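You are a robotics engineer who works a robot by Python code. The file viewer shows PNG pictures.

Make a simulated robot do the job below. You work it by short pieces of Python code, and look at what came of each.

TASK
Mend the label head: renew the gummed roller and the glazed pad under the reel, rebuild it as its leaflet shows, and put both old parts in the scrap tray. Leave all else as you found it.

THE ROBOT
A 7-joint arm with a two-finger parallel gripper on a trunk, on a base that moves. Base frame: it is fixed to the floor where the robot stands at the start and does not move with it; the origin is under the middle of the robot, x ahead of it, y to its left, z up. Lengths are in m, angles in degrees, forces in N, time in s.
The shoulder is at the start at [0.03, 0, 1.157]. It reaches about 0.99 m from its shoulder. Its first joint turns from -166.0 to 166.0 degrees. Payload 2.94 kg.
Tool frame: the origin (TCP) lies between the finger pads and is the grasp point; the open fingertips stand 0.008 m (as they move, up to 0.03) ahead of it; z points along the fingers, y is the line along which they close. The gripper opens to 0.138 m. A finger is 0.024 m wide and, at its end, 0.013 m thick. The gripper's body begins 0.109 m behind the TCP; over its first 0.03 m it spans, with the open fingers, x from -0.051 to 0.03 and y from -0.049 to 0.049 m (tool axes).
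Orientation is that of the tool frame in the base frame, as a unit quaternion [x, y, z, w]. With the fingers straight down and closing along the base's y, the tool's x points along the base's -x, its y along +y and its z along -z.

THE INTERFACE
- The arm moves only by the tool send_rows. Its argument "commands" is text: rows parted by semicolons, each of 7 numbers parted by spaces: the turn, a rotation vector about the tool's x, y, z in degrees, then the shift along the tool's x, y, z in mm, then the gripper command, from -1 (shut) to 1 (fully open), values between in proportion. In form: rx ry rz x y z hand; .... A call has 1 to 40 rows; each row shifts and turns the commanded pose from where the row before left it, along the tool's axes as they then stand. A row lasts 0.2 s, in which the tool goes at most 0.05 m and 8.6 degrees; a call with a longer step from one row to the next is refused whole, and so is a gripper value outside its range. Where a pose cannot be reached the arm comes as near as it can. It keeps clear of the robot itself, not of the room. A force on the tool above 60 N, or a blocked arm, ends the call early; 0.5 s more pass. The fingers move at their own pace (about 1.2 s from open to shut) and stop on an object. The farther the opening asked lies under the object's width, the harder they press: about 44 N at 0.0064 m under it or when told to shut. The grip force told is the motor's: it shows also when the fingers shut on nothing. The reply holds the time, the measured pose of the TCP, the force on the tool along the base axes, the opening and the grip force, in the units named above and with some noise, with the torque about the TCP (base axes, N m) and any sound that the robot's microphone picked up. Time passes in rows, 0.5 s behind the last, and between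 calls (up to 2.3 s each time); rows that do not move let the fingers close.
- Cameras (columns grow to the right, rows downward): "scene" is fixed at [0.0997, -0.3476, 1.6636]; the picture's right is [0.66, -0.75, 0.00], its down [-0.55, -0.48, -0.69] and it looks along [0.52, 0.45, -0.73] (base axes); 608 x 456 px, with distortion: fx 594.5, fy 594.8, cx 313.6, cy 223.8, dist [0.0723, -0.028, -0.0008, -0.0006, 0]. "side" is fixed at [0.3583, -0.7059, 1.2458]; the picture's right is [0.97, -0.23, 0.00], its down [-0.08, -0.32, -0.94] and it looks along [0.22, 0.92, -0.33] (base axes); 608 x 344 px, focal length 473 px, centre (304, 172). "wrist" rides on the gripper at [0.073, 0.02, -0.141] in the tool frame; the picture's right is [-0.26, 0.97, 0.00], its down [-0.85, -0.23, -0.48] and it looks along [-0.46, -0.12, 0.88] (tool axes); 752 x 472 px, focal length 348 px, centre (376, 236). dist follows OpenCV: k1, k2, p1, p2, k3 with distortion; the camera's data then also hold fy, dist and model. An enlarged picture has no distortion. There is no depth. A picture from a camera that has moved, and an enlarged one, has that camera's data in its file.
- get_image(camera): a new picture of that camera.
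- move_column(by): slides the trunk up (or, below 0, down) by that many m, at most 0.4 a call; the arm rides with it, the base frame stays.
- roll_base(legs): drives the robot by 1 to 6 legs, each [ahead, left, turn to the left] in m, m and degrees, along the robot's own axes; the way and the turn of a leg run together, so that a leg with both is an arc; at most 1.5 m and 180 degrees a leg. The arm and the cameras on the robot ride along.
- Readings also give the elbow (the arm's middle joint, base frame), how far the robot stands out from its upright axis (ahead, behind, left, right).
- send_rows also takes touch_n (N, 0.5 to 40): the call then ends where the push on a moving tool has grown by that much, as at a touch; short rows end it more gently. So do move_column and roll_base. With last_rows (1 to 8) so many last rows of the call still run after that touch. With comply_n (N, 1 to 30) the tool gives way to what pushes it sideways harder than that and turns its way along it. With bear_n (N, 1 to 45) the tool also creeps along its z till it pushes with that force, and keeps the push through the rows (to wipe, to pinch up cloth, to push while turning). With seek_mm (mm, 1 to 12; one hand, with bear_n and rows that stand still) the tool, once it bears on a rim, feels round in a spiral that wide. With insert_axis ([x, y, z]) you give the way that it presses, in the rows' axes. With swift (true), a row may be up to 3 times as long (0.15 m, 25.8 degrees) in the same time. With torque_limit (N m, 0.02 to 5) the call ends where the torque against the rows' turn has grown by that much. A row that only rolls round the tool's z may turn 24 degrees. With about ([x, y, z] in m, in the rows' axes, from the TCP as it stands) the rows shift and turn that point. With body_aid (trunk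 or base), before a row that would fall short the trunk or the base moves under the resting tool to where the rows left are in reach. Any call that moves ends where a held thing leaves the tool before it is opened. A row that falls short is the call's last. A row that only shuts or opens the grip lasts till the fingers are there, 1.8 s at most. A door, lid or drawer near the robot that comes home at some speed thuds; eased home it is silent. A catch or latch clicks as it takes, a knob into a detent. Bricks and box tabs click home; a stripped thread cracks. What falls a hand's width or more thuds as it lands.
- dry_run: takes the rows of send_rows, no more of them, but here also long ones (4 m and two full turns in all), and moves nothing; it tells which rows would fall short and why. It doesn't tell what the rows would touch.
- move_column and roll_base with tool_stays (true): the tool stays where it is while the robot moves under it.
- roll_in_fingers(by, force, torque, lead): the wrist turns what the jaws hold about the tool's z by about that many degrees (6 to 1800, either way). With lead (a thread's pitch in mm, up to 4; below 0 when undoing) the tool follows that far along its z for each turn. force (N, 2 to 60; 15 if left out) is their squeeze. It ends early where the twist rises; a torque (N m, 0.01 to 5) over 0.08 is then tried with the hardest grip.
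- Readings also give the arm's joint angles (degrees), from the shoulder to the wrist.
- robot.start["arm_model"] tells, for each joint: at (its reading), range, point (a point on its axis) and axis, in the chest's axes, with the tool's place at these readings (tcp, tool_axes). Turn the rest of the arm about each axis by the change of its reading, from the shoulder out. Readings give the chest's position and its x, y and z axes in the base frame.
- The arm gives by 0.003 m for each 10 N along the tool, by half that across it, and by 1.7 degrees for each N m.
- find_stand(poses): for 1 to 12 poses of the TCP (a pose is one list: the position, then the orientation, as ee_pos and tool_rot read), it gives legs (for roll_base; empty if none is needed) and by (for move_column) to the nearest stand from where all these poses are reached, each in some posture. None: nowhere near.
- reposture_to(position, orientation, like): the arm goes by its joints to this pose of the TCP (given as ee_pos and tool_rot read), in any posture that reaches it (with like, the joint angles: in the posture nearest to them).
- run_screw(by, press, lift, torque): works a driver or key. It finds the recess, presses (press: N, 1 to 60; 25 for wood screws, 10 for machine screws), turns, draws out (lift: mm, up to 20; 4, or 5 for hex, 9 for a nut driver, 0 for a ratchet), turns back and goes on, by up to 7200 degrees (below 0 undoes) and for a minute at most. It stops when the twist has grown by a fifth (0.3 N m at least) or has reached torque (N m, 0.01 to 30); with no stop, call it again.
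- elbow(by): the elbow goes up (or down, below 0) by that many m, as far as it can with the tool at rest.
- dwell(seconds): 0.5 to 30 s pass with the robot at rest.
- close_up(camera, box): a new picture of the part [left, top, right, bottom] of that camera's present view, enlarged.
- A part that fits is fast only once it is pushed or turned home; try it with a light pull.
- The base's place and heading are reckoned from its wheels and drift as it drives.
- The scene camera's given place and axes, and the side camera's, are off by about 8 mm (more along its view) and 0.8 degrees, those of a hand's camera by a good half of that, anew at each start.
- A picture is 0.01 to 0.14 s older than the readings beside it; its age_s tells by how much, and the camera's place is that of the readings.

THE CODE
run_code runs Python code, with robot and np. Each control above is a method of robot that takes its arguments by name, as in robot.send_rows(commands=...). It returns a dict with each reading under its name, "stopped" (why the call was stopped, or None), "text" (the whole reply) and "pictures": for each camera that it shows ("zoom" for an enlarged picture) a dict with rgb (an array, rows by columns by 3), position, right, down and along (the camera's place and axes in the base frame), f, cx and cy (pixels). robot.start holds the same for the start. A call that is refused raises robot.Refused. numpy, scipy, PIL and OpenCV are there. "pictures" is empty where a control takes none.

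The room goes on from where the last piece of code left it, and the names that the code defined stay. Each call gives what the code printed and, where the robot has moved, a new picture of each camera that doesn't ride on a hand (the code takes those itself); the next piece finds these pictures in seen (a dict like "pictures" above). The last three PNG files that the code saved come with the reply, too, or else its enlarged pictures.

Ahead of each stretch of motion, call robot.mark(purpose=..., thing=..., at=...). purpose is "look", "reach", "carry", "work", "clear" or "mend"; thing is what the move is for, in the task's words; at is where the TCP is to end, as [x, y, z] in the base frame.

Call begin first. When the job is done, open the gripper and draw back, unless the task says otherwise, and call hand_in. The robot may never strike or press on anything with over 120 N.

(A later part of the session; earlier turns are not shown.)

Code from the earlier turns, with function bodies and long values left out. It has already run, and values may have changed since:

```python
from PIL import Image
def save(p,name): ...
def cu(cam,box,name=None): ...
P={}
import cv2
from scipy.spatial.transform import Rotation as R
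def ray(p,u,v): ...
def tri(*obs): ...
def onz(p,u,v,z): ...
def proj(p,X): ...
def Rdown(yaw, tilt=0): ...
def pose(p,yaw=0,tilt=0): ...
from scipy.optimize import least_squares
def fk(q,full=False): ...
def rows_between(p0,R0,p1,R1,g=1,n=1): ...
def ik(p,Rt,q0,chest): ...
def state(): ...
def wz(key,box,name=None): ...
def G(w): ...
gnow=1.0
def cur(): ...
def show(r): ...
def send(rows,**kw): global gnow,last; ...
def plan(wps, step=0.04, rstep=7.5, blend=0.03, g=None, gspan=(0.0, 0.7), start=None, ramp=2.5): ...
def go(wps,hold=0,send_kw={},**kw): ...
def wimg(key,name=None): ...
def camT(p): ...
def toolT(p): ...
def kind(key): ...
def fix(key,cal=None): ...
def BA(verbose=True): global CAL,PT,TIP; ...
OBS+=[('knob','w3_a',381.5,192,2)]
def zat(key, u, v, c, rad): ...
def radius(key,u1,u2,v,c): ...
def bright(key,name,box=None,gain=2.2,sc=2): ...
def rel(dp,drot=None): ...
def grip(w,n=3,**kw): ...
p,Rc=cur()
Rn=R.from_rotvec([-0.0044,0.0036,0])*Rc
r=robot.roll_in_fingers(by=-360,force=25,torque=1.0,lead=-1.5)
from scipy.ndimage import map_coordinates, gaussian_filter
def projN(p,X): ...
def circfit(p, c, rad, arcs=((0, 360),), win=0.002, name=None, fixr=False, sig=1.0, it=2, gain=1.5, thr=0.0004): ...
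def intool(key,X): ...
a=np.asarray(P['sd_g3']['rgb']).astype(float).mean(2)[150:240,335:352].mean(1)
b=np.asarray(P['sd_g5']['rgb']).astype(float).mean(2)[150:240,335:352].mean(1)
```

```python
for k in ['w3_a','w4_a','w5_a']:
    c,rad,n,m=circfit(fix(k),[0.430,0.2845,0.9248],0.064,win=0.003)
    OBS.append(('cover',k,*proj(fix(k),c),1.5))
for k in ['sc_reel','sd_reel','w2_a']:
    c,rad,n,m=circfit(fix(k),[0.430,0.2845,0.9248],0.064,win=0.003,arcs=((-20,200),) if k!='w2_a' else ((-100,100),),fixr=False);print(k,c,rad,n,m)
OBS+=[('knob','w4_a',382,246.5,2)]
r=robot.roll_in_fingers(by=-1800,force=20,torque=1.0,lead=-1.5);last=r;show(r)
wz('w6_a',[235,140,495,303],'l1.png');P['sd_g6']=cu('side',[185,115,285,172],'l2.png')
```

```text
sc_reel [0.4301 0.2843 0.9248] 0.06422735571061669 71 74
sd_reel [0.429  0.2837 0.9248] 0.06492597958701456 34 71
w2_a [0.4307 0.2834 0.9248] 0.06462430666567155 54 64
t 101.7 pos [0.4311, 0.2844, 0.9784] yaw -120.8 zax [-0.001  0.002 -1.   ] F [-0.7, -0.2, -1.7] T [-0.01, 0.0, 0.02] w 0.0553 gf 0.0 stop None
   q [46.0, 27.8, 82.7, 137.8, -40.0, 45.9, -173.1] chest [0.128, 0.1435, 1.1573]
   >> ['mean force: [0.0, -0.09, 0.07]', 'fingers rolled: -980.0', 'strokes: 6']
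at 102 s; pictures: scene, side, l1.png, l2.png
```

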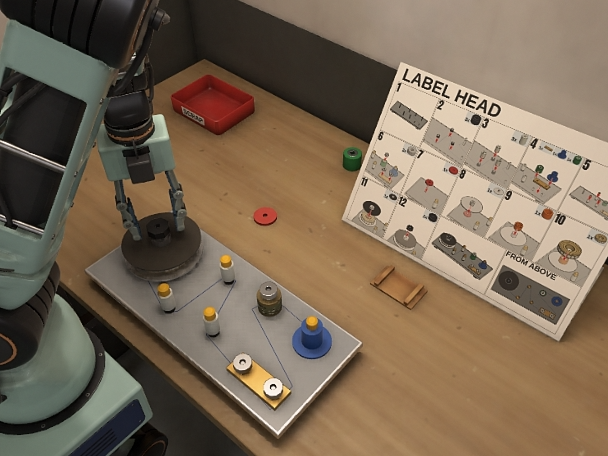

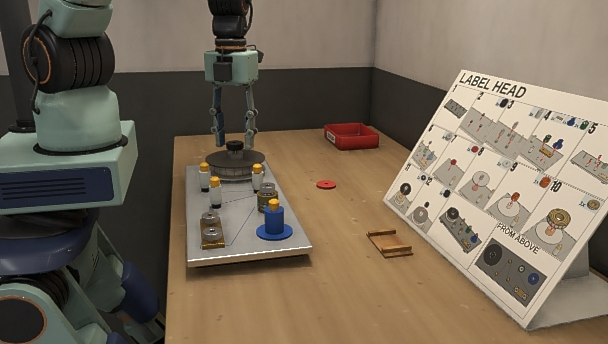

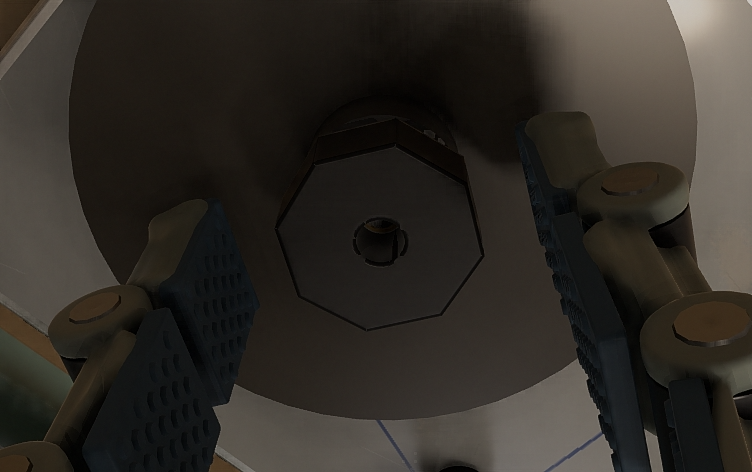

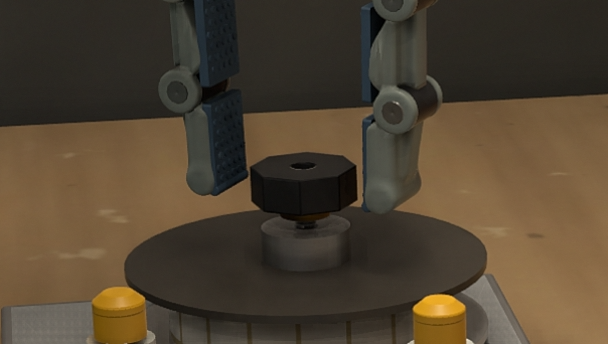

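```python
print(r['text'])
c,rad,n,m=circfit(fix('w6_a'),[0.430,0.2845,0.9248],0.064,win=0.003);print(c,rad,n,m,intool('w6_a',c)*1000)
OBS.append(('cover','w6_a',*proj(fix('w6_a'),c),1.5))
r=robot.roll_in_fingers(by=-1080,force=20,torque=1.0,lead=-1.25);last=r;show(r)
wz('w7_a',[235,140,495,303],'l1.png');P['sd_g7']=cu('side',[185,115,285,172],'l2.png')
```

```text
t: 101.7
ee_pos: [0.4311, 0.2844, 0.9784]
tool_rot: [0.869, 0.494, 0.0, -0.001]
wrist_force: [-0.7, -0.2, -1.7]
mean force: [0.0, -0.09, 0.07]
wrist_torque: [-0.01, 0.0, 0.02]
width: 0.0553
grasp_force: 0.0
joint angles: [46.0, 27.8, 82.7, 137.8, -40.0, 45.9, -173.1]
elbow: [0.3033, 0.0434, 1.4762]
trunk travel left (down, up): [-0.378, 0.076]
robot x, y, heading: [0.1248, 0.1436, 0.1]
stands out: [0.381, 0.283, 0.295, 0.283]
chest position: [0.128, 0.1435, 1.1573]
chest axes: [[1.0, 0.0035, 0.0], [-0.0035, 1.0, 0.0], [0.0, 0.0, 1.0]]
fingers rolled: -980.0
strokes: 6
[0.4308 0.2851 0.9248] 0.06469069903350019 63 73 [ 0.2593 -0.1576 53.8372]
t 117.6 pos [0.4291, 0.285, 0.9824] yaw -120.9 zax [ 0.001  0.003 -1.   ] F [0.7, -0.2, 0.2] T [0.01, -0.01, -0.01] w 0.0379 gf 42.8 stop it has come off its thread and is still held
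   q [47.7, 32.4, 86.7, 137.4, -44.1, 50.0, -168.6] chest [0.128, 0.1435, 1.1572]
   >> ['fingers rolled: -180.0', 'strokes: 2', 'stopped: it has come off its thread and is still held']
at 118 s; pictures: scene, side, l1.png, l2.png
```

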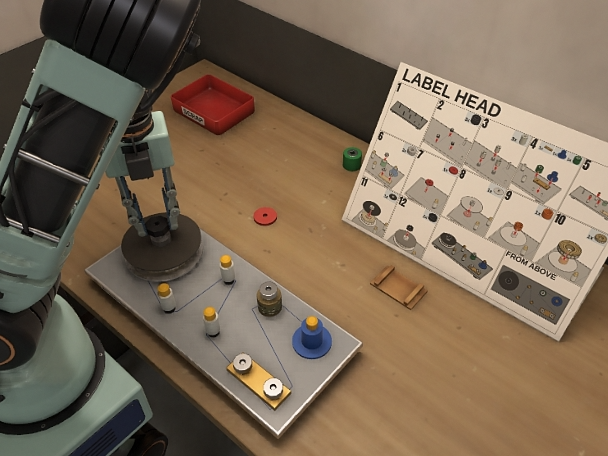

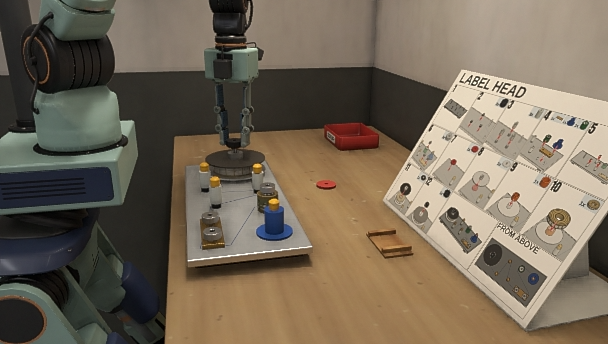

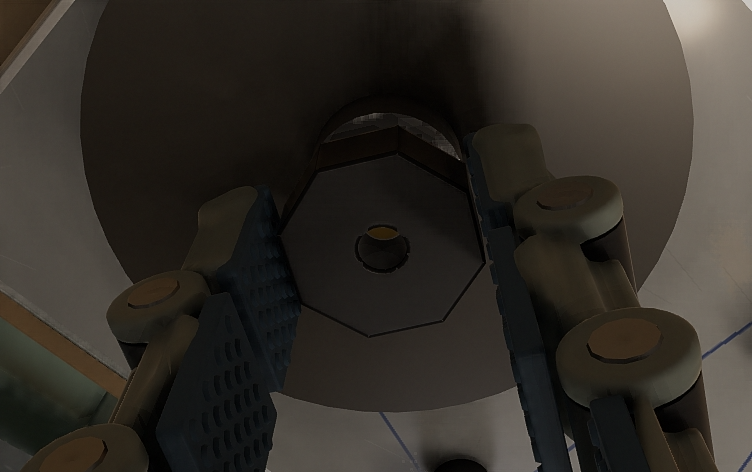

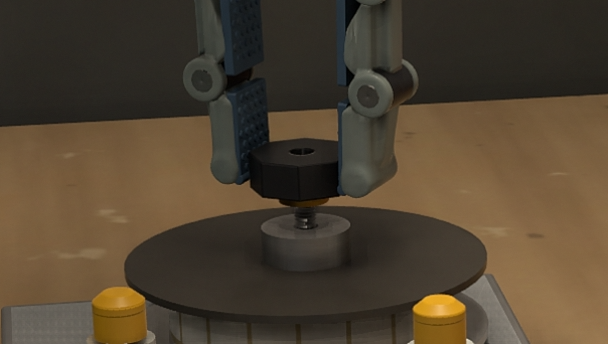

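```python
c,rad,n,m=circfit(fix('w7_a'),[0.430,0.2845,0.9248],0.064,win=0.003);print(c,rad,n,m,intool('w7_a',c)*1000)
OBS.append(('cover','w7_a',*proj(fix('w7_a'),c),1.5))
ZT=0.859
def down(d,touch=3,step=0.004,g=None,**kw):
    n=int(np.ceil(d/step));gg=gnow if g is None else g
    v=cur()[1].inv().apply([0,0,-d/n])*1000
    return send([[0,0,0,*v,gg]]*n,touch_n=touch,**kw)
gnow=-1
p,Rc=cur()
robot.mark(purpose='carry',thing='reel knob',at=[0.57,0.175,0.8954])
r=go([(p+[0,0,0.045],Rc),((0.57,0.175,1.027),Rdown(165)),((0.57,0.175,0.903),Rdown(150))],blend=[0.025,0.05])
r=down(0.014)
P['sd_k']=cu('side',[270,160,370,217],'l1.png')
```

```text
[0.4314 0.2838 0.9248] 0.06440179746151146 65 77 [-0.9337  0.3202 57.9617]
t 121.2 pos [0.5687, 0.1748, 0.9029] yaw 150.0 zax [ 0.002 -0.001 -1.   ] F [-0.2, -0.8, -1.0] T [0.0, 0.01, 0.01] w 0.0379 gf 42.9 stop None
   q [39.2, 41.8, 52.8, 120.2, -50.3, 43.7, -103.5] chest [0.128, 0.1434, 1.1573]
   >> ["joints allow a turn about the tool's z of: [360.0, -80.0]"]
t 122.5 pos [0.5708, 0.1753, 0.8959] yaw 150.0 zax [ 0.002  0.001 -1.   ] F [-0.4, 0.6, 0.9] T [0.02, 0.0, 0.0] w 0.0379 gf 42.7 stop stopped in row 4: the force on the tool changed by as much as was asked; the commanded pose now lies on the row's line, as far along as the tool got
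   q [38.4, 42.5, 51.9, 120.0, -51.1, 43.1, -103.0] chest [0.1279, 0.1435, 1.1572]
   >> ["joints allow a turn about the tool's z of: [360.0, -80.0]", "stopped in row 4: the force on the tool changed by as much as was asked; the commanded pose now lies on the row's line, as far along as the tool got"]
at 123 s; pictures: scene, side, l1.png
```

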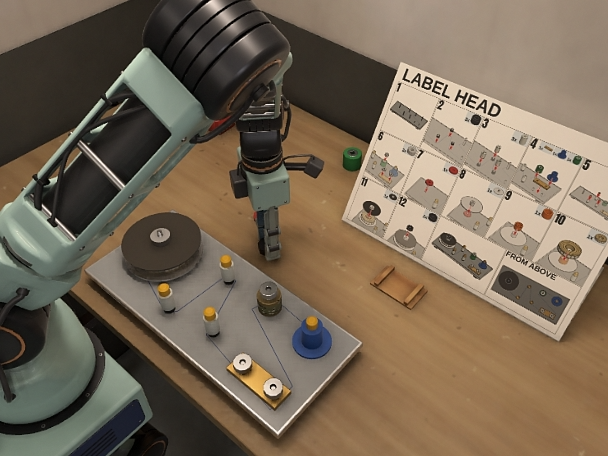

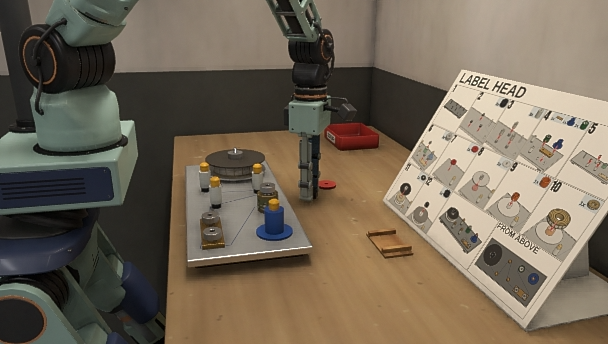

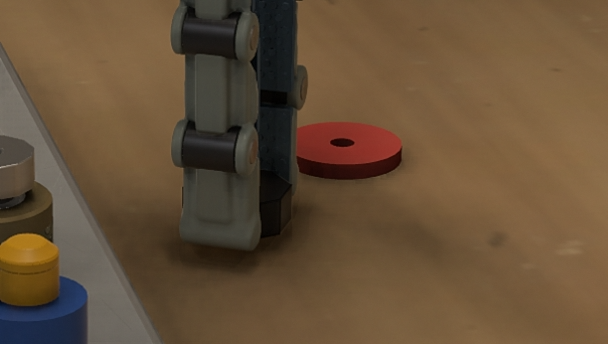

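```python
PARK={'knob':(np.array([0.570,0.175,0.8959]),150)}
robot.mark(purpose='clear',thing='reel knob',at=[0.57,0.175,0.95])
r=grip(0.054,n=2)
SP=np.array([0.4304,0.2845])
robot.mark(purpose='reach',thing='cover disc',at=[*SP,0.956])
p,Rc=cur()
r=go([((p[0],p[1],1.015),Rc),((*SP,1.015),Rdown(95)),((*SP,0.985),Rdown(90))],blend=[0.05,0.025],g=G(0.05),hold=1)
wz('w8_a',[235,110,495,273],'l1.png');P['sd_g8']=cu('side',[185,115,285,172],'l2.png')
c,rad,n,m=circfit(fix('w8_a'),[0.430,0.2845,0.9248],0.064,win=0.003);print(c,rad,n,m,intool('w8_a',c)*1000)
```

```text
t 123.5 pos [0.5708, 0.1753, 0.8959] yaw 150.0 zax [ 0.002  0.001 -1.   ] F [0.0, -1.0, 0.7] T [0.0, 0.0, -0.01] w 0.0545 gf 0.1 stop None
   q [38.4, 42.6, 51.9, 120.0, -51.1, 43.1, -103.0] chest [0.128, 0.1435, 1.1573]
   >> ['mean force: [0.17, 0.03, 0.06]', "joints allow a turn about the tool's z of: [360.0, -80.0]"]
t 126.7 pos [0.4302, 0.2842, 0.9865] yaw 90.0 zax [ 0.    -0.003 -1.   ] F [-0.1, -0.5, 0.7] T [0.0, -0.01, -0.03] w 0.0504 gf 0.1 stop None
   q [34.0, 11.4, 64.8, 137.1, -16.6, 39.3, -46.4] chest [0.128, 0.1435, 1.1573]
   >> ["joints allow a turn about the tool's z of: [230.0, -170.0]"]
[0.4314 0.2827 0.9248] 0.06471529599488436 54 68 [ 0.4304  0.6201 61.3918]
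at 127 s; pictures: scene, side, l1.png, l2.png
```

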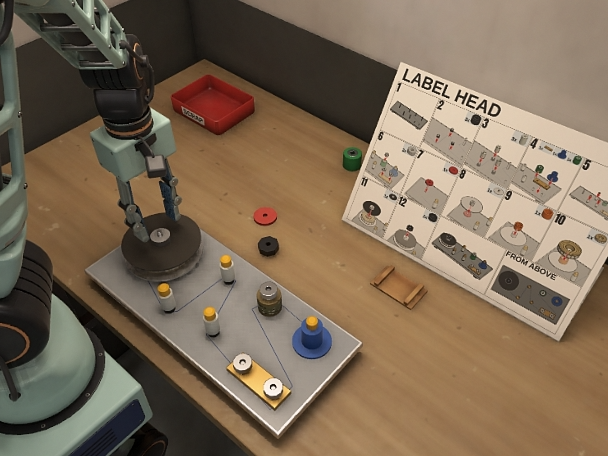

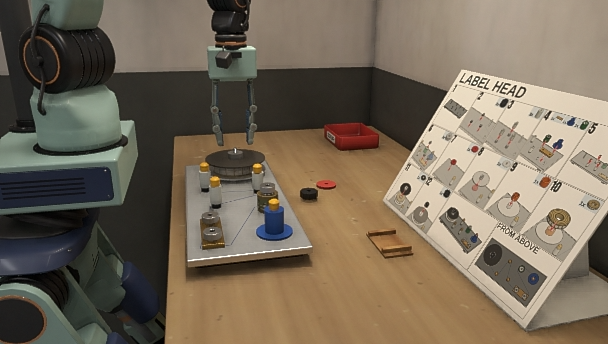

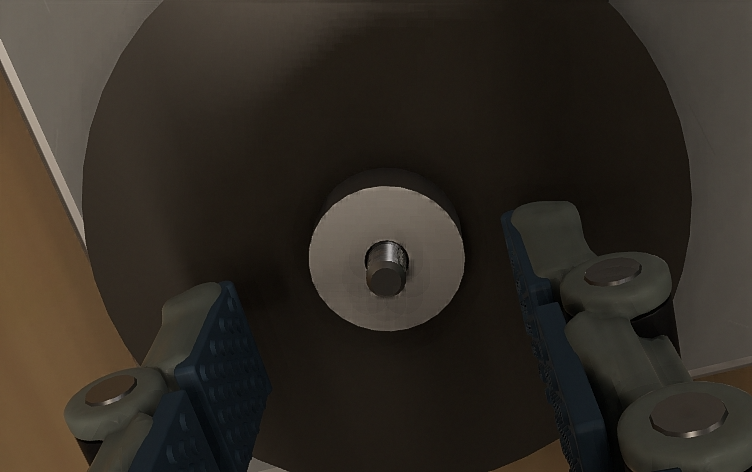

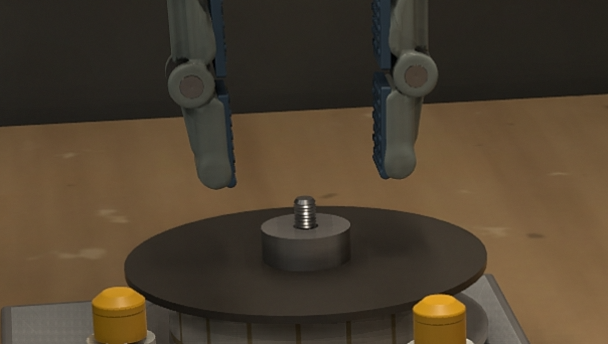

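```python
OBS.append(('cover','w8_a',*proj(fix('w8_a'),c),1.5))
cb,rb,n,m=circfit(fix('w8_a'),[c[0],c[1],0.9364],0.0157,win=0.0015);print('boss',cb,rb,n,m)
for k in ['sc_reel']:
    cc,rad,n,m=circfit(fix(k),[0.430,0.2845,0.9248],0.064,win=0.003,arcs=((-20,200),));OBS.append(('cover',k,*proj(fix(k),cc),1.5))
OBS+=[('spin','w8_a',386,279,1.5),('spin','sd_g8',304.5,198.5,1.5),('boss','w8_a',*proj(fix('w8_a'),cb),1.5),('boss','sd_g8',305.5,226,1.5)]
BA()
for k in ['w3_a','w4_a','w5_a','w6_a','w7_a','w8_a']:
    cc,rad,n,m=circfit(fix(k),PT['cover'],0.064,win=0.003);print(k,cc,round(rad,4),intool(k,cc)*1000)
```

```text
boss [0.4313 0.283  0.9364] 0.01594213385687709 120 120
w [ 3.5672 -4.6738 -2.0756] [-0.1251  0.4902 -0.5113]
sc [-0.4122 -1.7858 -0.4106] [-0.0284 -0.326  -0.2044]
sd [-0.2847  7.5072 -2.4214] [-0.3038 -0.5047 -0.2989]
blue [ 0.4659 -0.0195  0.9455] +- [1.  1.3 1.7]
boss [0.4306 0.2836 0.9363] +- [0.4 0.6 1.5]
c_fl [0.5083 0.3583 0.8881] +- [0.9 0.8 1.7]
cover [0.4306 0.2842 0.9232] +- [0.2 0.2 1.3]
knob [0.4306 0.2843 0.9537] +- [0.3 0.3 1.3]
lab1 [0.727  0.5932 0.8889] +- [3.4 3.  3.5]
lab2 [0.7295 0.5234 0.8885] +- [2.9 2.2 3.1]
lab3 [0.7291 0.5234 0.8689] +- [2.9 2.2 3.2]
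lab4 [0.7263 0.5929 0.8692] +- [3.5 3.1 3.7]
line1 [0.4474 0.0901 0.8888] +- [0.8 0.9 1.6]
nut [0.4692 0.0716 0.9371] +- [0.7 0.9 1.5]
pad [0.625  0.2386 0.8643] +- [1.1 0.8 1.8]
spin [0.4304 0.2831 0.9467] +- [0.4 0.6 1.5]
{'56': np.float64(0.02862022574047582), '85': np.float64(0.025213274518282883), 'open': np.float64(0.007751084163851353)}
[-1.3  0.1  0.4  0.9  0.9  1.   0.6 -0.8  0.2 -0.  -0.2 -0.1  0.1 -0.
 -0.2 -0.5 -0.1  0.8 -0.4  0.3 -0.   0.   0.  -0.   0.3  0.2 -0.2 -0.2
  0.1 -0.2 -0.   0.3 -0.3  0.2  0.4 -0.3 -0.  -0.1 -0.1 -0.1 -0.  -0.2
 -0.1 -0.1 -0.  -0.1 -0.1 -0.1  0.   0.2  0.1  0.1  0.1  0.3  0.8 -0.7
 -0.1 -0.8 -0.5  0.8 -0.3  0.8  0.3  0.8  0.4  0.1 -0.8  0.3  0.7 -0.1
 -1.2 -0.7  1.1  0.6  0.3  1.1  0.  -0.   0.1 -0.   0.3 -0.1  0.5 -0.1]
[ 0.3 -0.   0.4 -0.5 -0.3 -0.3 -0.6 -0.6 -0.4 -0.  -0.3 -0.6  0.  -0.5
 -0.2 -0.4  1.3 -0.5  0.2 -0.9  0.9 -0.8 -0.7  0.  -0.2 -0.2  0.  -0.8
 -1.8 -0.5 -1.9 -0. ]
w3_a [0.4301 0.2851 0.9232] 0.0647 [ 0.6205 -0.2181 69.8076]
w4_a [0.4301 0.2846 0.9232] 0.065 [-1.1668 -0.1723 49.9179]
w5_a [0.4308 0.2843 0.9232] 0.0646 [ 0.1234 -0.1087 49.4401]
w6_a [0.4302 0.2844 0.9232] 0.0652 [-0.6622 -0.2674 55.4814]
w7_a [0.4309 0.2831 0.9232] 0.0649 [-1.8613  0.2076 59.6064]
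w8_a [0.4315 0.2835 0.9232] 0.0652 [-0.4472  0.5242 63.0333]
at 127 s; pictures: none, as the robot has not moved
```

```python
SP=np.array([0.4305,0.2840])
p,Rc=cur()
r=go([(p+[0.0004,-0.0002,-0.0302],Rc)],step=0.016,g=G(0.042))
r=grip(0.024,n=3)
wz('w9_a',[235,110,495,273],'l1.png');P['sd_g9']=cu('side',[185,115,285,172],'l2.png')
REC={'cover':(cur()[0],cur()[1],last['width'])}
```

```text
t 128.0 pos [0.4314, 0.2843, 0.9552] yaw 90.0 zax [-0.003 -0.003 -1.   ] F [-0.9, 0.0, 0.0] T [-0.03, 0.03, -0.01] w 0.0421 gf 0.1 stop None
   q [26.1, 17.0, 57.6, 138.4, -25.6, 35.3, -38.1] chest [0.128, 0.1435, 1.1573]
   >> ["joints allow a turn about the tool's z of: [230.0, -170.0]"]
t 129.2 pos [0.4311, 0.284, 0.9553] yaw 90.0 zax [-0.004 -0.004 -1.   ] F [-3.6, 1.3, 1.4] T [0.01, 0.08, -0.03] w 0.0317 gf 43.2 stop None
   q [26.2, 17.2, 57.6, 138.2, -25.6, 35.5, -38.2] chest [0.1276, 0.1435, 1.1573]
   >> ['mean force: [-1.22, 0.05, 0.38]', "joints allow a turn about the tool's z of: [230.0, -170.0]"]
at 129 s; pictures: scene, side, l1.png, l2.png
```

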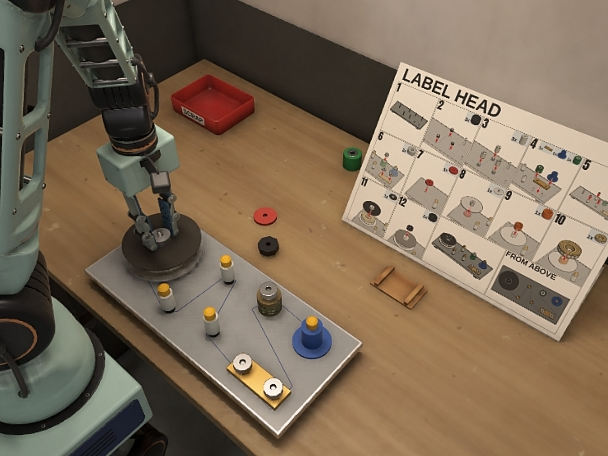

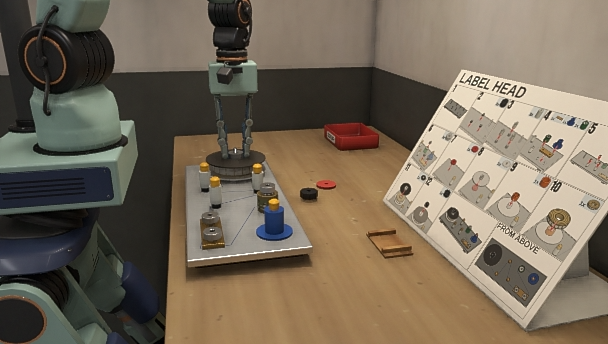

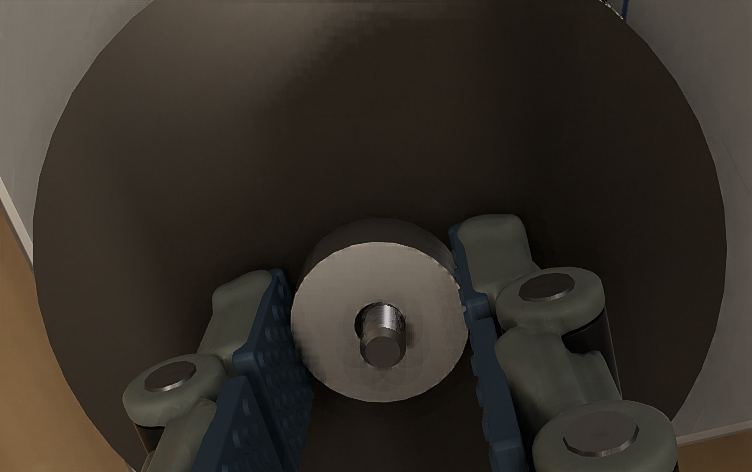

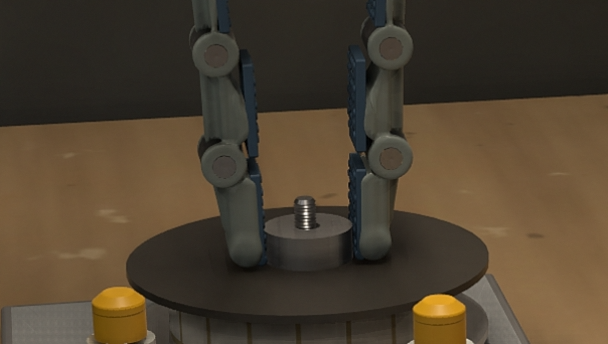

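```python
def rows_world(steps,g=None):
    Rc=cur()[1];gg=gnow if g is None else g
    return [[0,0,0,*(Rc.inv().apply(s)*1000),gg] for s in steps]
robot.mark(purpose='carry',thing='cover disc',at=[0.385,0.45,0.8935])
r=send(rows_world([[-0.0007,0,0.002]]+[[0,0,0.0045]]*8),touch_n=12)
P['sd_g10']=cu('side',[185,125,285,182],'l2.png')
```

```text
t 131.4 pos [0.4308, 0.2845, 0.993] yaw 90.0 zax [ 0.001 -0.007 -1.   ] F [-0.2, 0.5, 0.1] T [-0.02, 0.0, 0.03] w 0.0317 gf 42.9 stop None
   q [37.4, 10.1, 68.1, 136.7, -14.7, 40.7, -48.2] chest [0.1279, 0.1436, 1.1576]
   >> ["joints allow a turn about the tool's z of: [230.0, -170.0]"]
at 131 s; pictures: scene, side, l2.png
```

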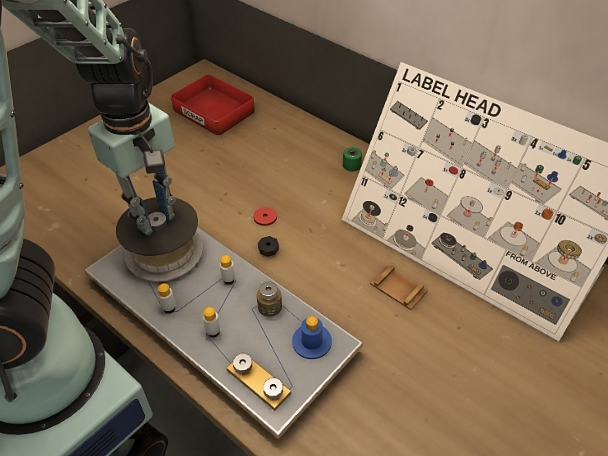

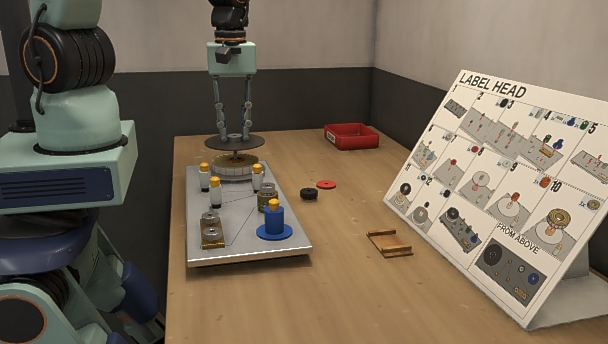

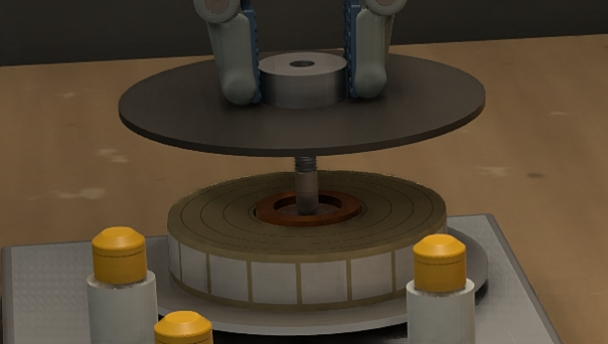

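```python
p,Rc=cur()
r=go([((0.385,0.452,1.0),Rdown(90)),((0.385,0.452,0.905),None)],blend=0.035)
r=down(0.018)
P['sc_roll2']=cu('scene',[110,205,215,290],'l1.png')
P['sd_roll2']=cu('side',[185,125,285,182],'l2.png')
```

```text
t 133.7 pos [0.3854, 0.4531, 0.9063] yaw 90.0 zax [-0.003  0.006 -1.   ] F [0.3, 0.1, -0.6] T [0.0, -0.04, 0.01] w 0.0317 gf 42.9 stop None
   q [-14.0, 33.6, 45.8, 126.1, -41.4, 36.3, 0.0] chest [0.1278, 0.1435, 1.1573]
   >> ["joints allow a turn about the tool's z of: [260.0, -190.0]"]
t 135.2 pos [0.3854, 0.4513, 0.8937] yaw 90.0 zax [-0.003  0.006 -1.   ] F [-0.2, -0.7, 0.3] T [-0.01, -0.03, 0.01] w 0.0317 gf 42.9 stop stopped in row 5: the force on the tool changed by as much as was asked; the commanded pose now lies on the row's line, as far along as the tool got
   q [-15.7, 35.0, 43.5, 126.3, -43.4, 34.6, 1.7] chest [0.128, 0.1434, 1.1573]
   >> ["joints allow a turn about the tool's z of: [260.0, -190.0]", "stopped in row 5: the force on the tool changed by as much as was asked; the commanded pose now lies on the row's line, as far along as the tool got"]
at 135 s; pictures: scene, side, l1.png, l2.png
```

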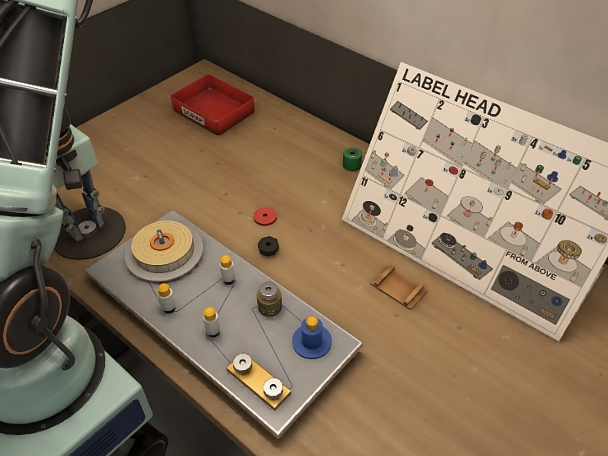

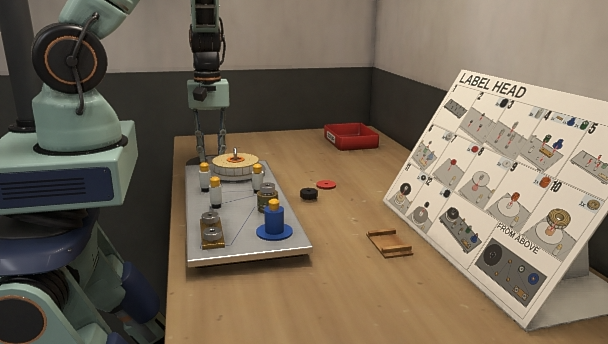

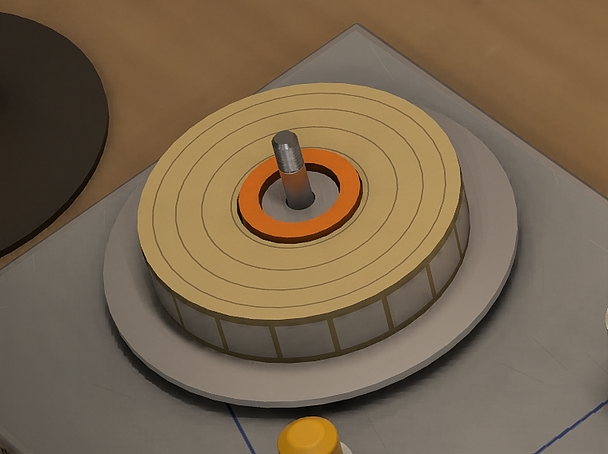

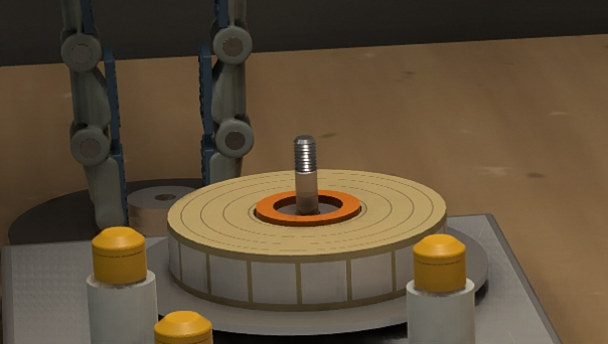

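```python
PARK['cover']=(np.array([0.3854,0.4518,0.8937]),90)
ws=np.array([0.1382,0.0852,0.0557,0.0317])/2;zs=np.array([0.008,0.0253,0.0287,0.0299])
s=least_squares(lambda x:np.hypot(ws-x[0],zs-x[1])-x[2],[0.015,-0.04,0.07]);TIPC=s.x;print(s.x,s.fun)
def tip(w): return TIPC[1]+np.sqrt(TIPC[2]**2-(w/2-TIPC[0])**2)
print([round(tip(w),4) for w in (0.02,0.027,0.037,0.044,0.06,0.099,0.115)])
K=np.array([*SP,0.92])
print('roll r',radius('sd_roll2',167,447,212,K),'core r',radius('sd_roll2',255,361,206,K))
for n,v,rad in [('roll top',257,.0495),('roll bot',307,.0495),('core top',220,.019),('core/roll',226,.019)]: print(n,round(zat('sd_roll2',307,v,K,rad),4))
print(circfit(fix('sc_roll2'),[*SP,0.917],0.0495,win=0.002),circfit(fix('sc_roll2'),[*SP,0.920],0.019,win=0.001,arcs=((-30,130),)))
robot.mark(purpose='clear',thing='cover disc',at=[0.385,0.452,0.97])
r=grip(0.05,n=2)
robot.mark(purpose='reach',thing='label roll',at=[*SP,0.9233])
p,Rc=cur()
r=go([((p[0],p[1],0.99),Rdown(90)),((*SP,0.99),Rdown(90)),((*SP,0.955),Rdown(90))],blend=[0.04,0.025],g=G(0.118),gspan=(0.1,0.7),hold=1)
wz('w10_a',[215,90,535,291],'l1.png');P['sd_g11']=cu('side',[185,125,285,182],'l2.png')
c,rad,n,m=circfit(fix('w10_a'),[*SP,0.917],0.0495,win=0.003);print(c,rad,n,m,intool('w10_a',c)*1000)
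```

```text
[ 0.0168 -0.044   0.0738] [-0.      0.0002 -0.0003  0.0001]
[np.float64(0.0295), np.float64(0.0297), np.float64(0.0298), np.float64(0.0296), np.float64(0.0286), np.float64(0.0221), np.float64(0.0175)]
roll r 0.05032821657940318 core r 0.019053772190989474
roll top 0.9181
roll bot 0.8996
core top 0.9216
core/roll 0.9194
(array([0.4317, 0.2857, 0.917 ]), np.float64(0.04990862658546786), 120, 120) (array([0.4313, 0.2844, 0.92  ]), np.float64(0.01898206992111855), 49, 51)
t 136.2 pos [0.3854, 0.4513, 0.8937] yaw 90.0 zax [-0.003  0.006 -1.   ] F [0.7, -0.2, 0.1] T [0.04, -0.01, 0.0] w 0.05 gf 0.0 stop None
   q [-15.7, 35.0, 43.5, 126.3, -43.4, 34.6, 1.7] chest [0.128, 0.1435, 1.1573]
   >> ['mean force: [-0.06, 0.06, -0.21]', "joints allow a turn about the tool's z of: [260.0, -190.0]"]
t 138.6 pos [0.4289, 0.2844, 0.9538] yaw 90.0 zax [-0.006 -0.003 -1.   ] F [0.0, -0.4, 0.2] T [0.0, 0.02, -0.01] w 0.1179 gf 0.1 stop None
   q [27.5, 17.9, 59.1, 138.6, -26.9, 35.5, -36.9] chest [0.128, 0.1435, 1.1569]
   >> ["joints allow a turn about the tool's z of: [230.0, -170.0]"]
[0.431  0.2838 0.917 ] 0.050297777341850446 93 114 [-0.8812 -1.0959 37.0152]
at 139 s; pictures: scene, side, l1.png, l2.png
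```

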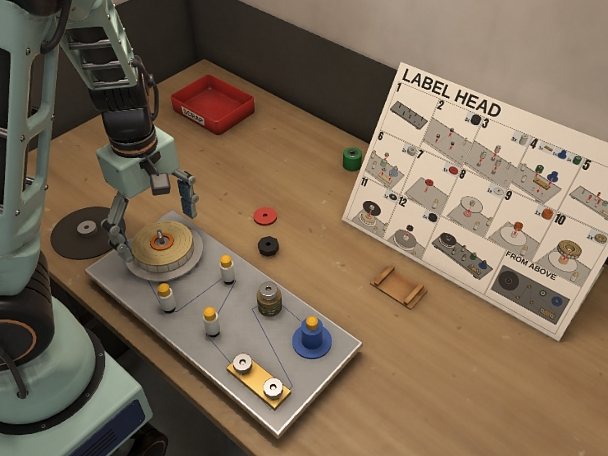

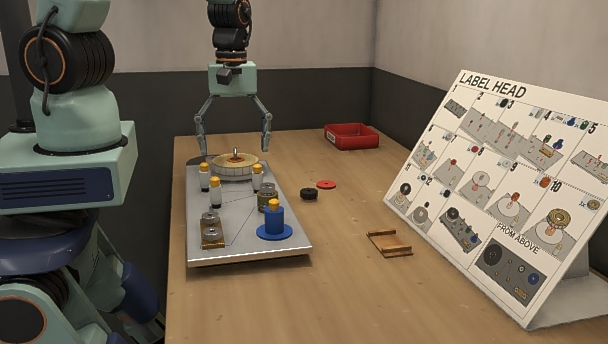

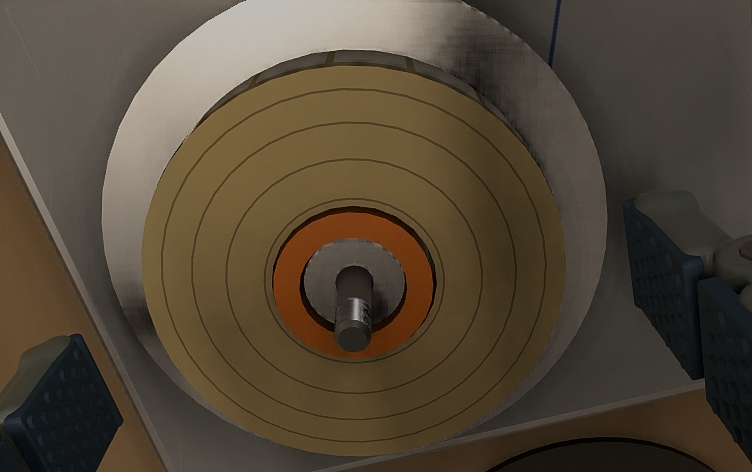

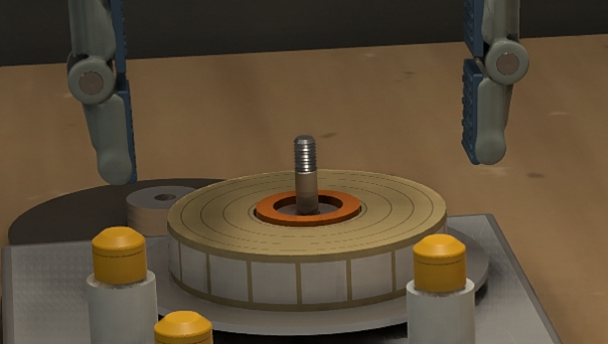

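```python
def bestR(key=None):
    Rs=[R.from_quat(last['tool_rot']),R.from_matrix(fk(last['joint angles'])[1])]
    Rs[1]=R.from_euler('z',0.2,degrees=True)*Rs[1]
    if key: Rs.append(R.from_matrix(toolT(P[key])[1]))
    return R.concatenate(Rs).mean()
def bestP(key=None):
    ps=[np.array(last['ee_pos'])]
    if key: ps.append(toolT(P[key])[0])
    return np.mean(ps,0)
def align(key,X,z,yaw,lev=0.7,off=(0,0)):
    # start pose and goal so that the tool axis (offset by off in the tool frame) passes through X seen in picture key
    Rb=bestR(key);pb=bestP(key);Xw=pb+Rb.apply(intool(key,X))
    Rg=Rdown(yaw);Rg=R.from_rotvec((Rg*Rb.inv()).as_rotvec()*[lev,lev,1])*Rb
    o=Rdown(yaw).apply([off[0],off[1],0])
    return (pb,Rb),(np.array([Xw[0]-o[0],Xw[1]-o[1],z]),Rg)
c,rad,n,m=circfit(fix('w10_a'),[*SP,0.918],0.05,win=0.003);print(c,rad,intool('w10_a',c)*1000)
st,gl=align('w10_a',c,0.9235,90);print(st[0],gl[0],st[1].as_matrix()[:,2])
r=go([gl],start=st,step=0.016,g=G(0.112))
r=grip(0.096,n=3)
REC['roll']=(cur()[0],cur()[1],last['width'])
wz('w11_a',[195,110,555,336],'l1.png');P['sd_g12']=cu('side',[185,125,285,182],'l2.png')
```

```text
[0.4308 0.2834 0.918 ] 0.05002151665106522 [-0.4548 -0.956  36.018 ]
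[0.4295 0.2838 0.9539] [0.4302 0.2841 0.9235] [-0.0057 -0.0038 -1.    ]
t 140.2 pos [0.4318, 0.2844, 0.9246] yaw 90.0 zax [-0.001  0.001 -1.   ] F [-0.1, -0.4, -0.2] T [-0.02, 0.0, -0.04] w 0.1119 gf 0.0 stop None
   q [20.2, 22.3, 51.4, 139.6, -34.9, 30.9, -29.9] chest [0.128, 0.1434, 1.1569]
   >> ["joints allow a turn about the tool's z of: [300.0, -170.0]"]
t 141.4 pos [0.4298, 0.2847, 0.9252] yaw 90.2 zax [-0.003  0.003 -1.   ] F [-0.6, -0.4, 3.2] T [-0.03, 0.03, 0.03] w 0.0998 gf 20.5 stop None
   q [20.3, 22.3, 51.6, 139.4, -34.6, 31.2, -30.1] chest [0.1277, 0.1433, 1.1569]
   >> ['mean force: [-0.45, -0.61, 1.9]', "joints allow a turn about the tool's z of: [300.0, -170.0]"]
at 141 s; pictures: scene, side, l1.png, l2.png
```

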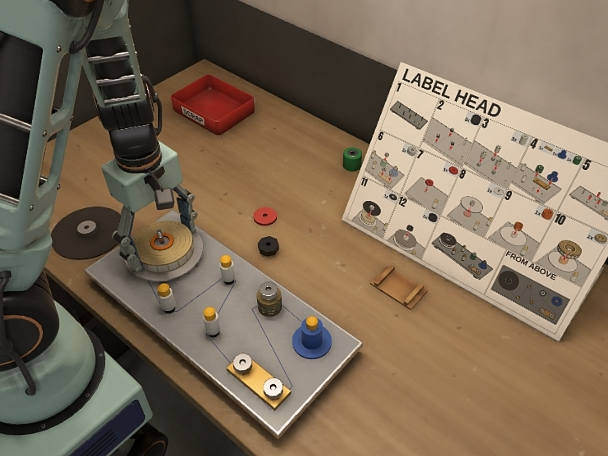

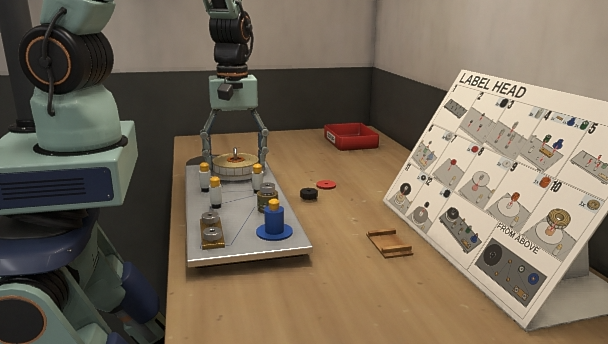

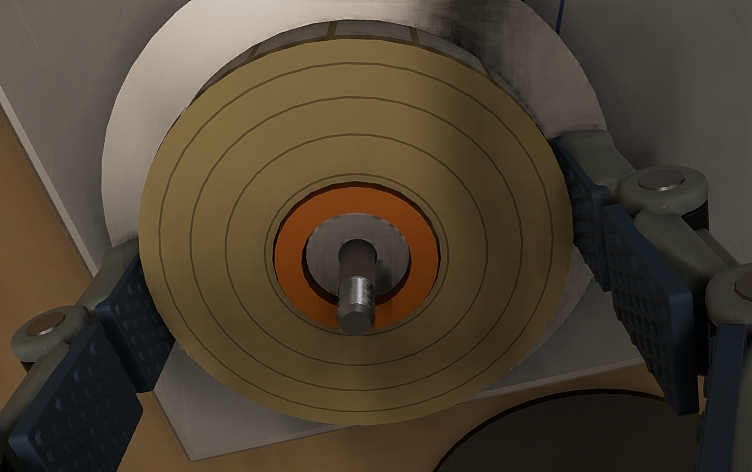

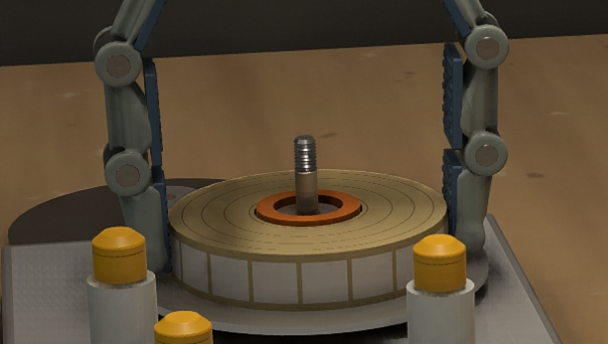

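```python
robot.mark(purpose='carry',thing='label roll',at=[0.54,0.45,0.886])
r=send(rows_world([[-0.0004,0,0.003]]+[[0,0,0.0048]]*7),touch_n=12)
P['sd_g13']=cu('side',[185,125,285,182],'l2.png');wz('w12_a',[195,110,555,336],'l1.png');
```

```text
t 143.4 pos [0.4303, 0.2847, 0.9624] yaw 90.2 zax [-0.003  0.003 -1.   ] F [0.6, 0.0, -1.3] T [-0.01, -0.01, -0.03] w 0.0998 gf 21.3 stop None
   q [29.4, 16.2, 61.0, 138.4, -24.1, 36.1, -39.4] chest [0.1279, 0.1435, 1.1569]
   >> ["joints allow a turn about the tool's z of: [230.0, -170.0]"]
at 143 s; pictures: scene, side, l2.png, l1.png
```

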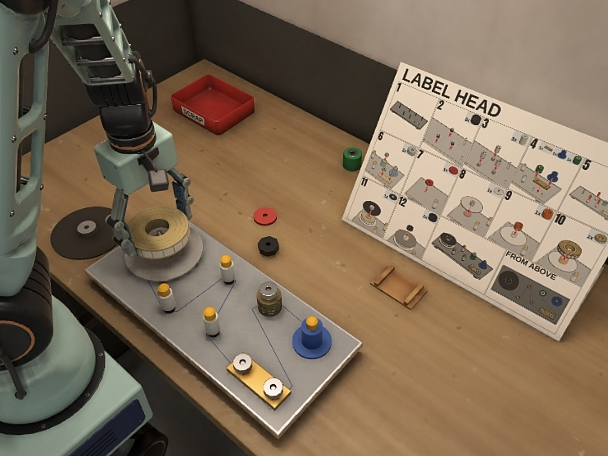

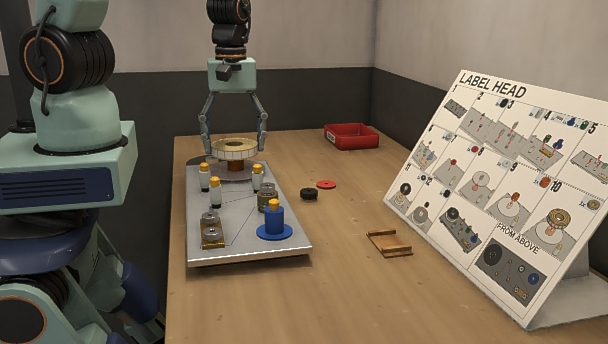

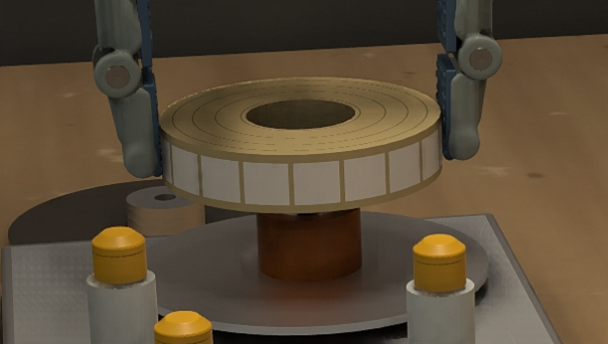

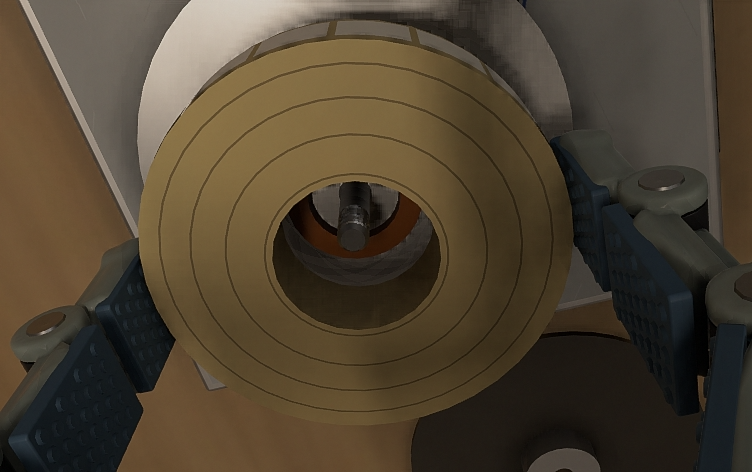

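```python
p,Rc=cur()
r=go([((p[0],p[1],1.0),Rc),((0.55,0.465,1.0),Rdown(90)),((0.55,0.465,0.894),None)],blend=[0.015,0.05])
r=down(0.014)
P['sc_core']=cu('scene',[110,205,215,290],'l1.png')
P['sd_core']=cu('side',[185,125,285,182],'l2.png')
```

```text
t 146.1 pos [0.5514, 0.4631, 0.8923] yaw 90.0 zax [ 0.006 -0.003 -1.   ] F [-0.4, 0.9, -1.4] T [0.03, -0.04, 0.02] w 0.0998 gf 21.2 stop None
   q [-8.1, 48.2, 42.6, 100.7, -42.8, 48.6, -18.8] chest [0.128, 0.1435, 1.1571]
   >> ["joints allow a turn about the tool's z of: [270.0, -170.0]"]
t 147.3 pos [0.5513, 0.4642, 0.887] yaw 90.0 zax [ 0.006 -0.003 -1.   ] F [-0.1, 0.4, -1.4] T [0.01, -0.01, 0.01] w 0.0998 gf 21.5 stop stopped in row 4: the force on the tool changed by as much as was asked; the commanded pose now lies on the row's line, as far along as the tool got
   q [-8.6, 48.8, 41.9, 100.7, -43.3, 47.9, -18.4] chest [0.1281, 0.1435, 1.1571]
   >> ["joints allow a turn about the tool's z of: [270.0, -170.0]", "stopped in row 4: the force on the tool changed by as much as was asked; the commanded pose now lies on the row's line, as far along as the tool got"]
at 147 s; pictures: scene, side, l1.png, l2.png
```

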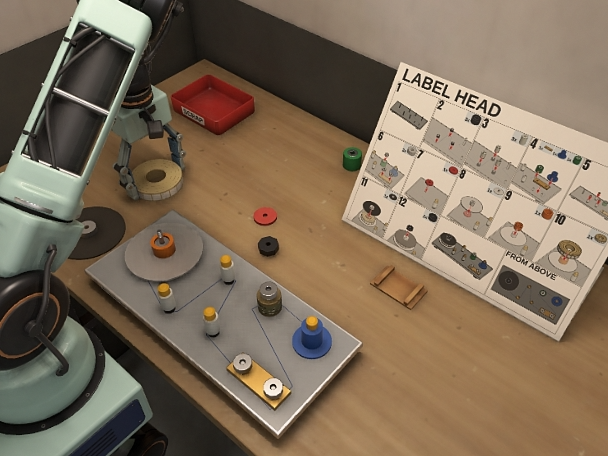

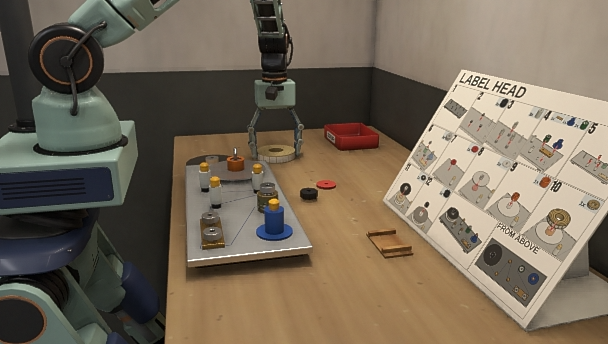

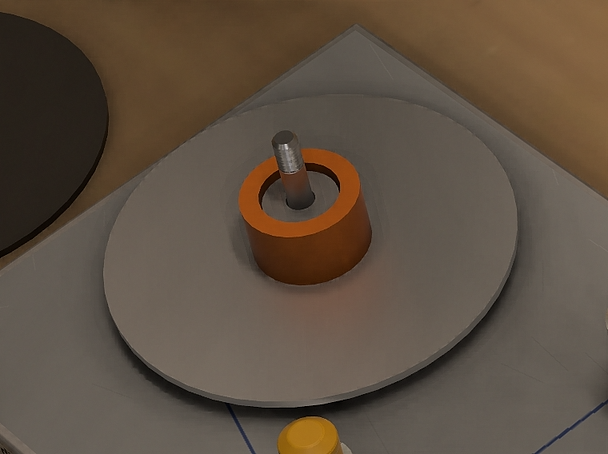

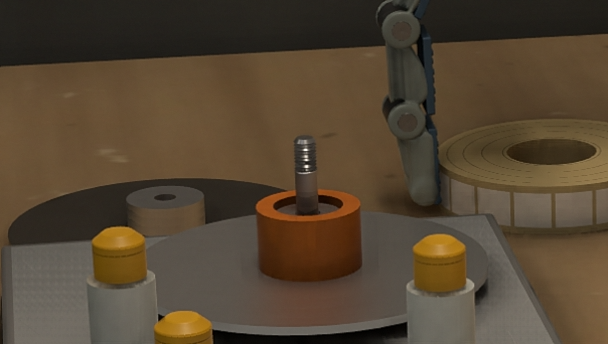

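```python
PARK['roll']=(np.array([0.551,0.4642,0.887]),90)
robot.mark(purpose='clear',thing='label roll',at=[0.551,0.464,0.96])
r=grip(0.114,n=2)
robot.mark(purpose='reach',thing='reel core',at=[*SP,0.933])
p,Rc=cur()
r=go([((p[0],p[1],0.995),Rdown(90)),((*SP,0.995),Rdown(90)),((*SP,0.965),Rdown(90))],blend=[0.05,0.02],g=G(0.056),gspan=(0.3,0.85),hold=1)
wz('w13_a',[255,140,495,291],'l1.png')
c,rad,n,m=circfit(fix('w13_a'),[*SP,0.9215],0.019,win=0.002,arcs=((-40,220),),name='l2.png');print(c,rad,n,m,intool('w13_a',c)*1000)
```

```text
t 148.3 pos [0.5504, 0.4637, 0.8884] yaw 90.0 zax [ 0.006 -0.003 -1.   ] F [0.3, 0.3, -0.7] T [0.01, -0.03, -0.03] w 0.1137 gf 0.1 stop None
   q [-8.7, 48.8, 41.9, 100.7, -43.2, 47.9, -18.3] chest [0.128, 0.1435, 1.1571]
   >> ['mean force: [0.06, 0.03, -0.35]', "joints allow a turn about the tool's z of: [270.0, -170.0]"]
t 151.0 pos [0.4313, 0.2861, 0.9644] yaw 90.2 zax [ 0.003  0.003 -1.   ] F [0.2, -1.1, 0.4] T [0.01, -0.01, -0.01] w 0.0564 gf 0.0 stop None
   q [29.3, 15.7, 60.7, 138.3, -23.3, 36.1, -40.3] chest [0.1279, 0.1434, 1.1572]
   >> ["joints allow a turn about the tool's z of: [230.0, -170.0]"]
[0.4312 0.2827 0.9215] 0.018546229333953182 87 87 [ 1.8095  0.2957 42.1838]
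at 151 s; pictures: scene, side, l1.png, l2.png
```

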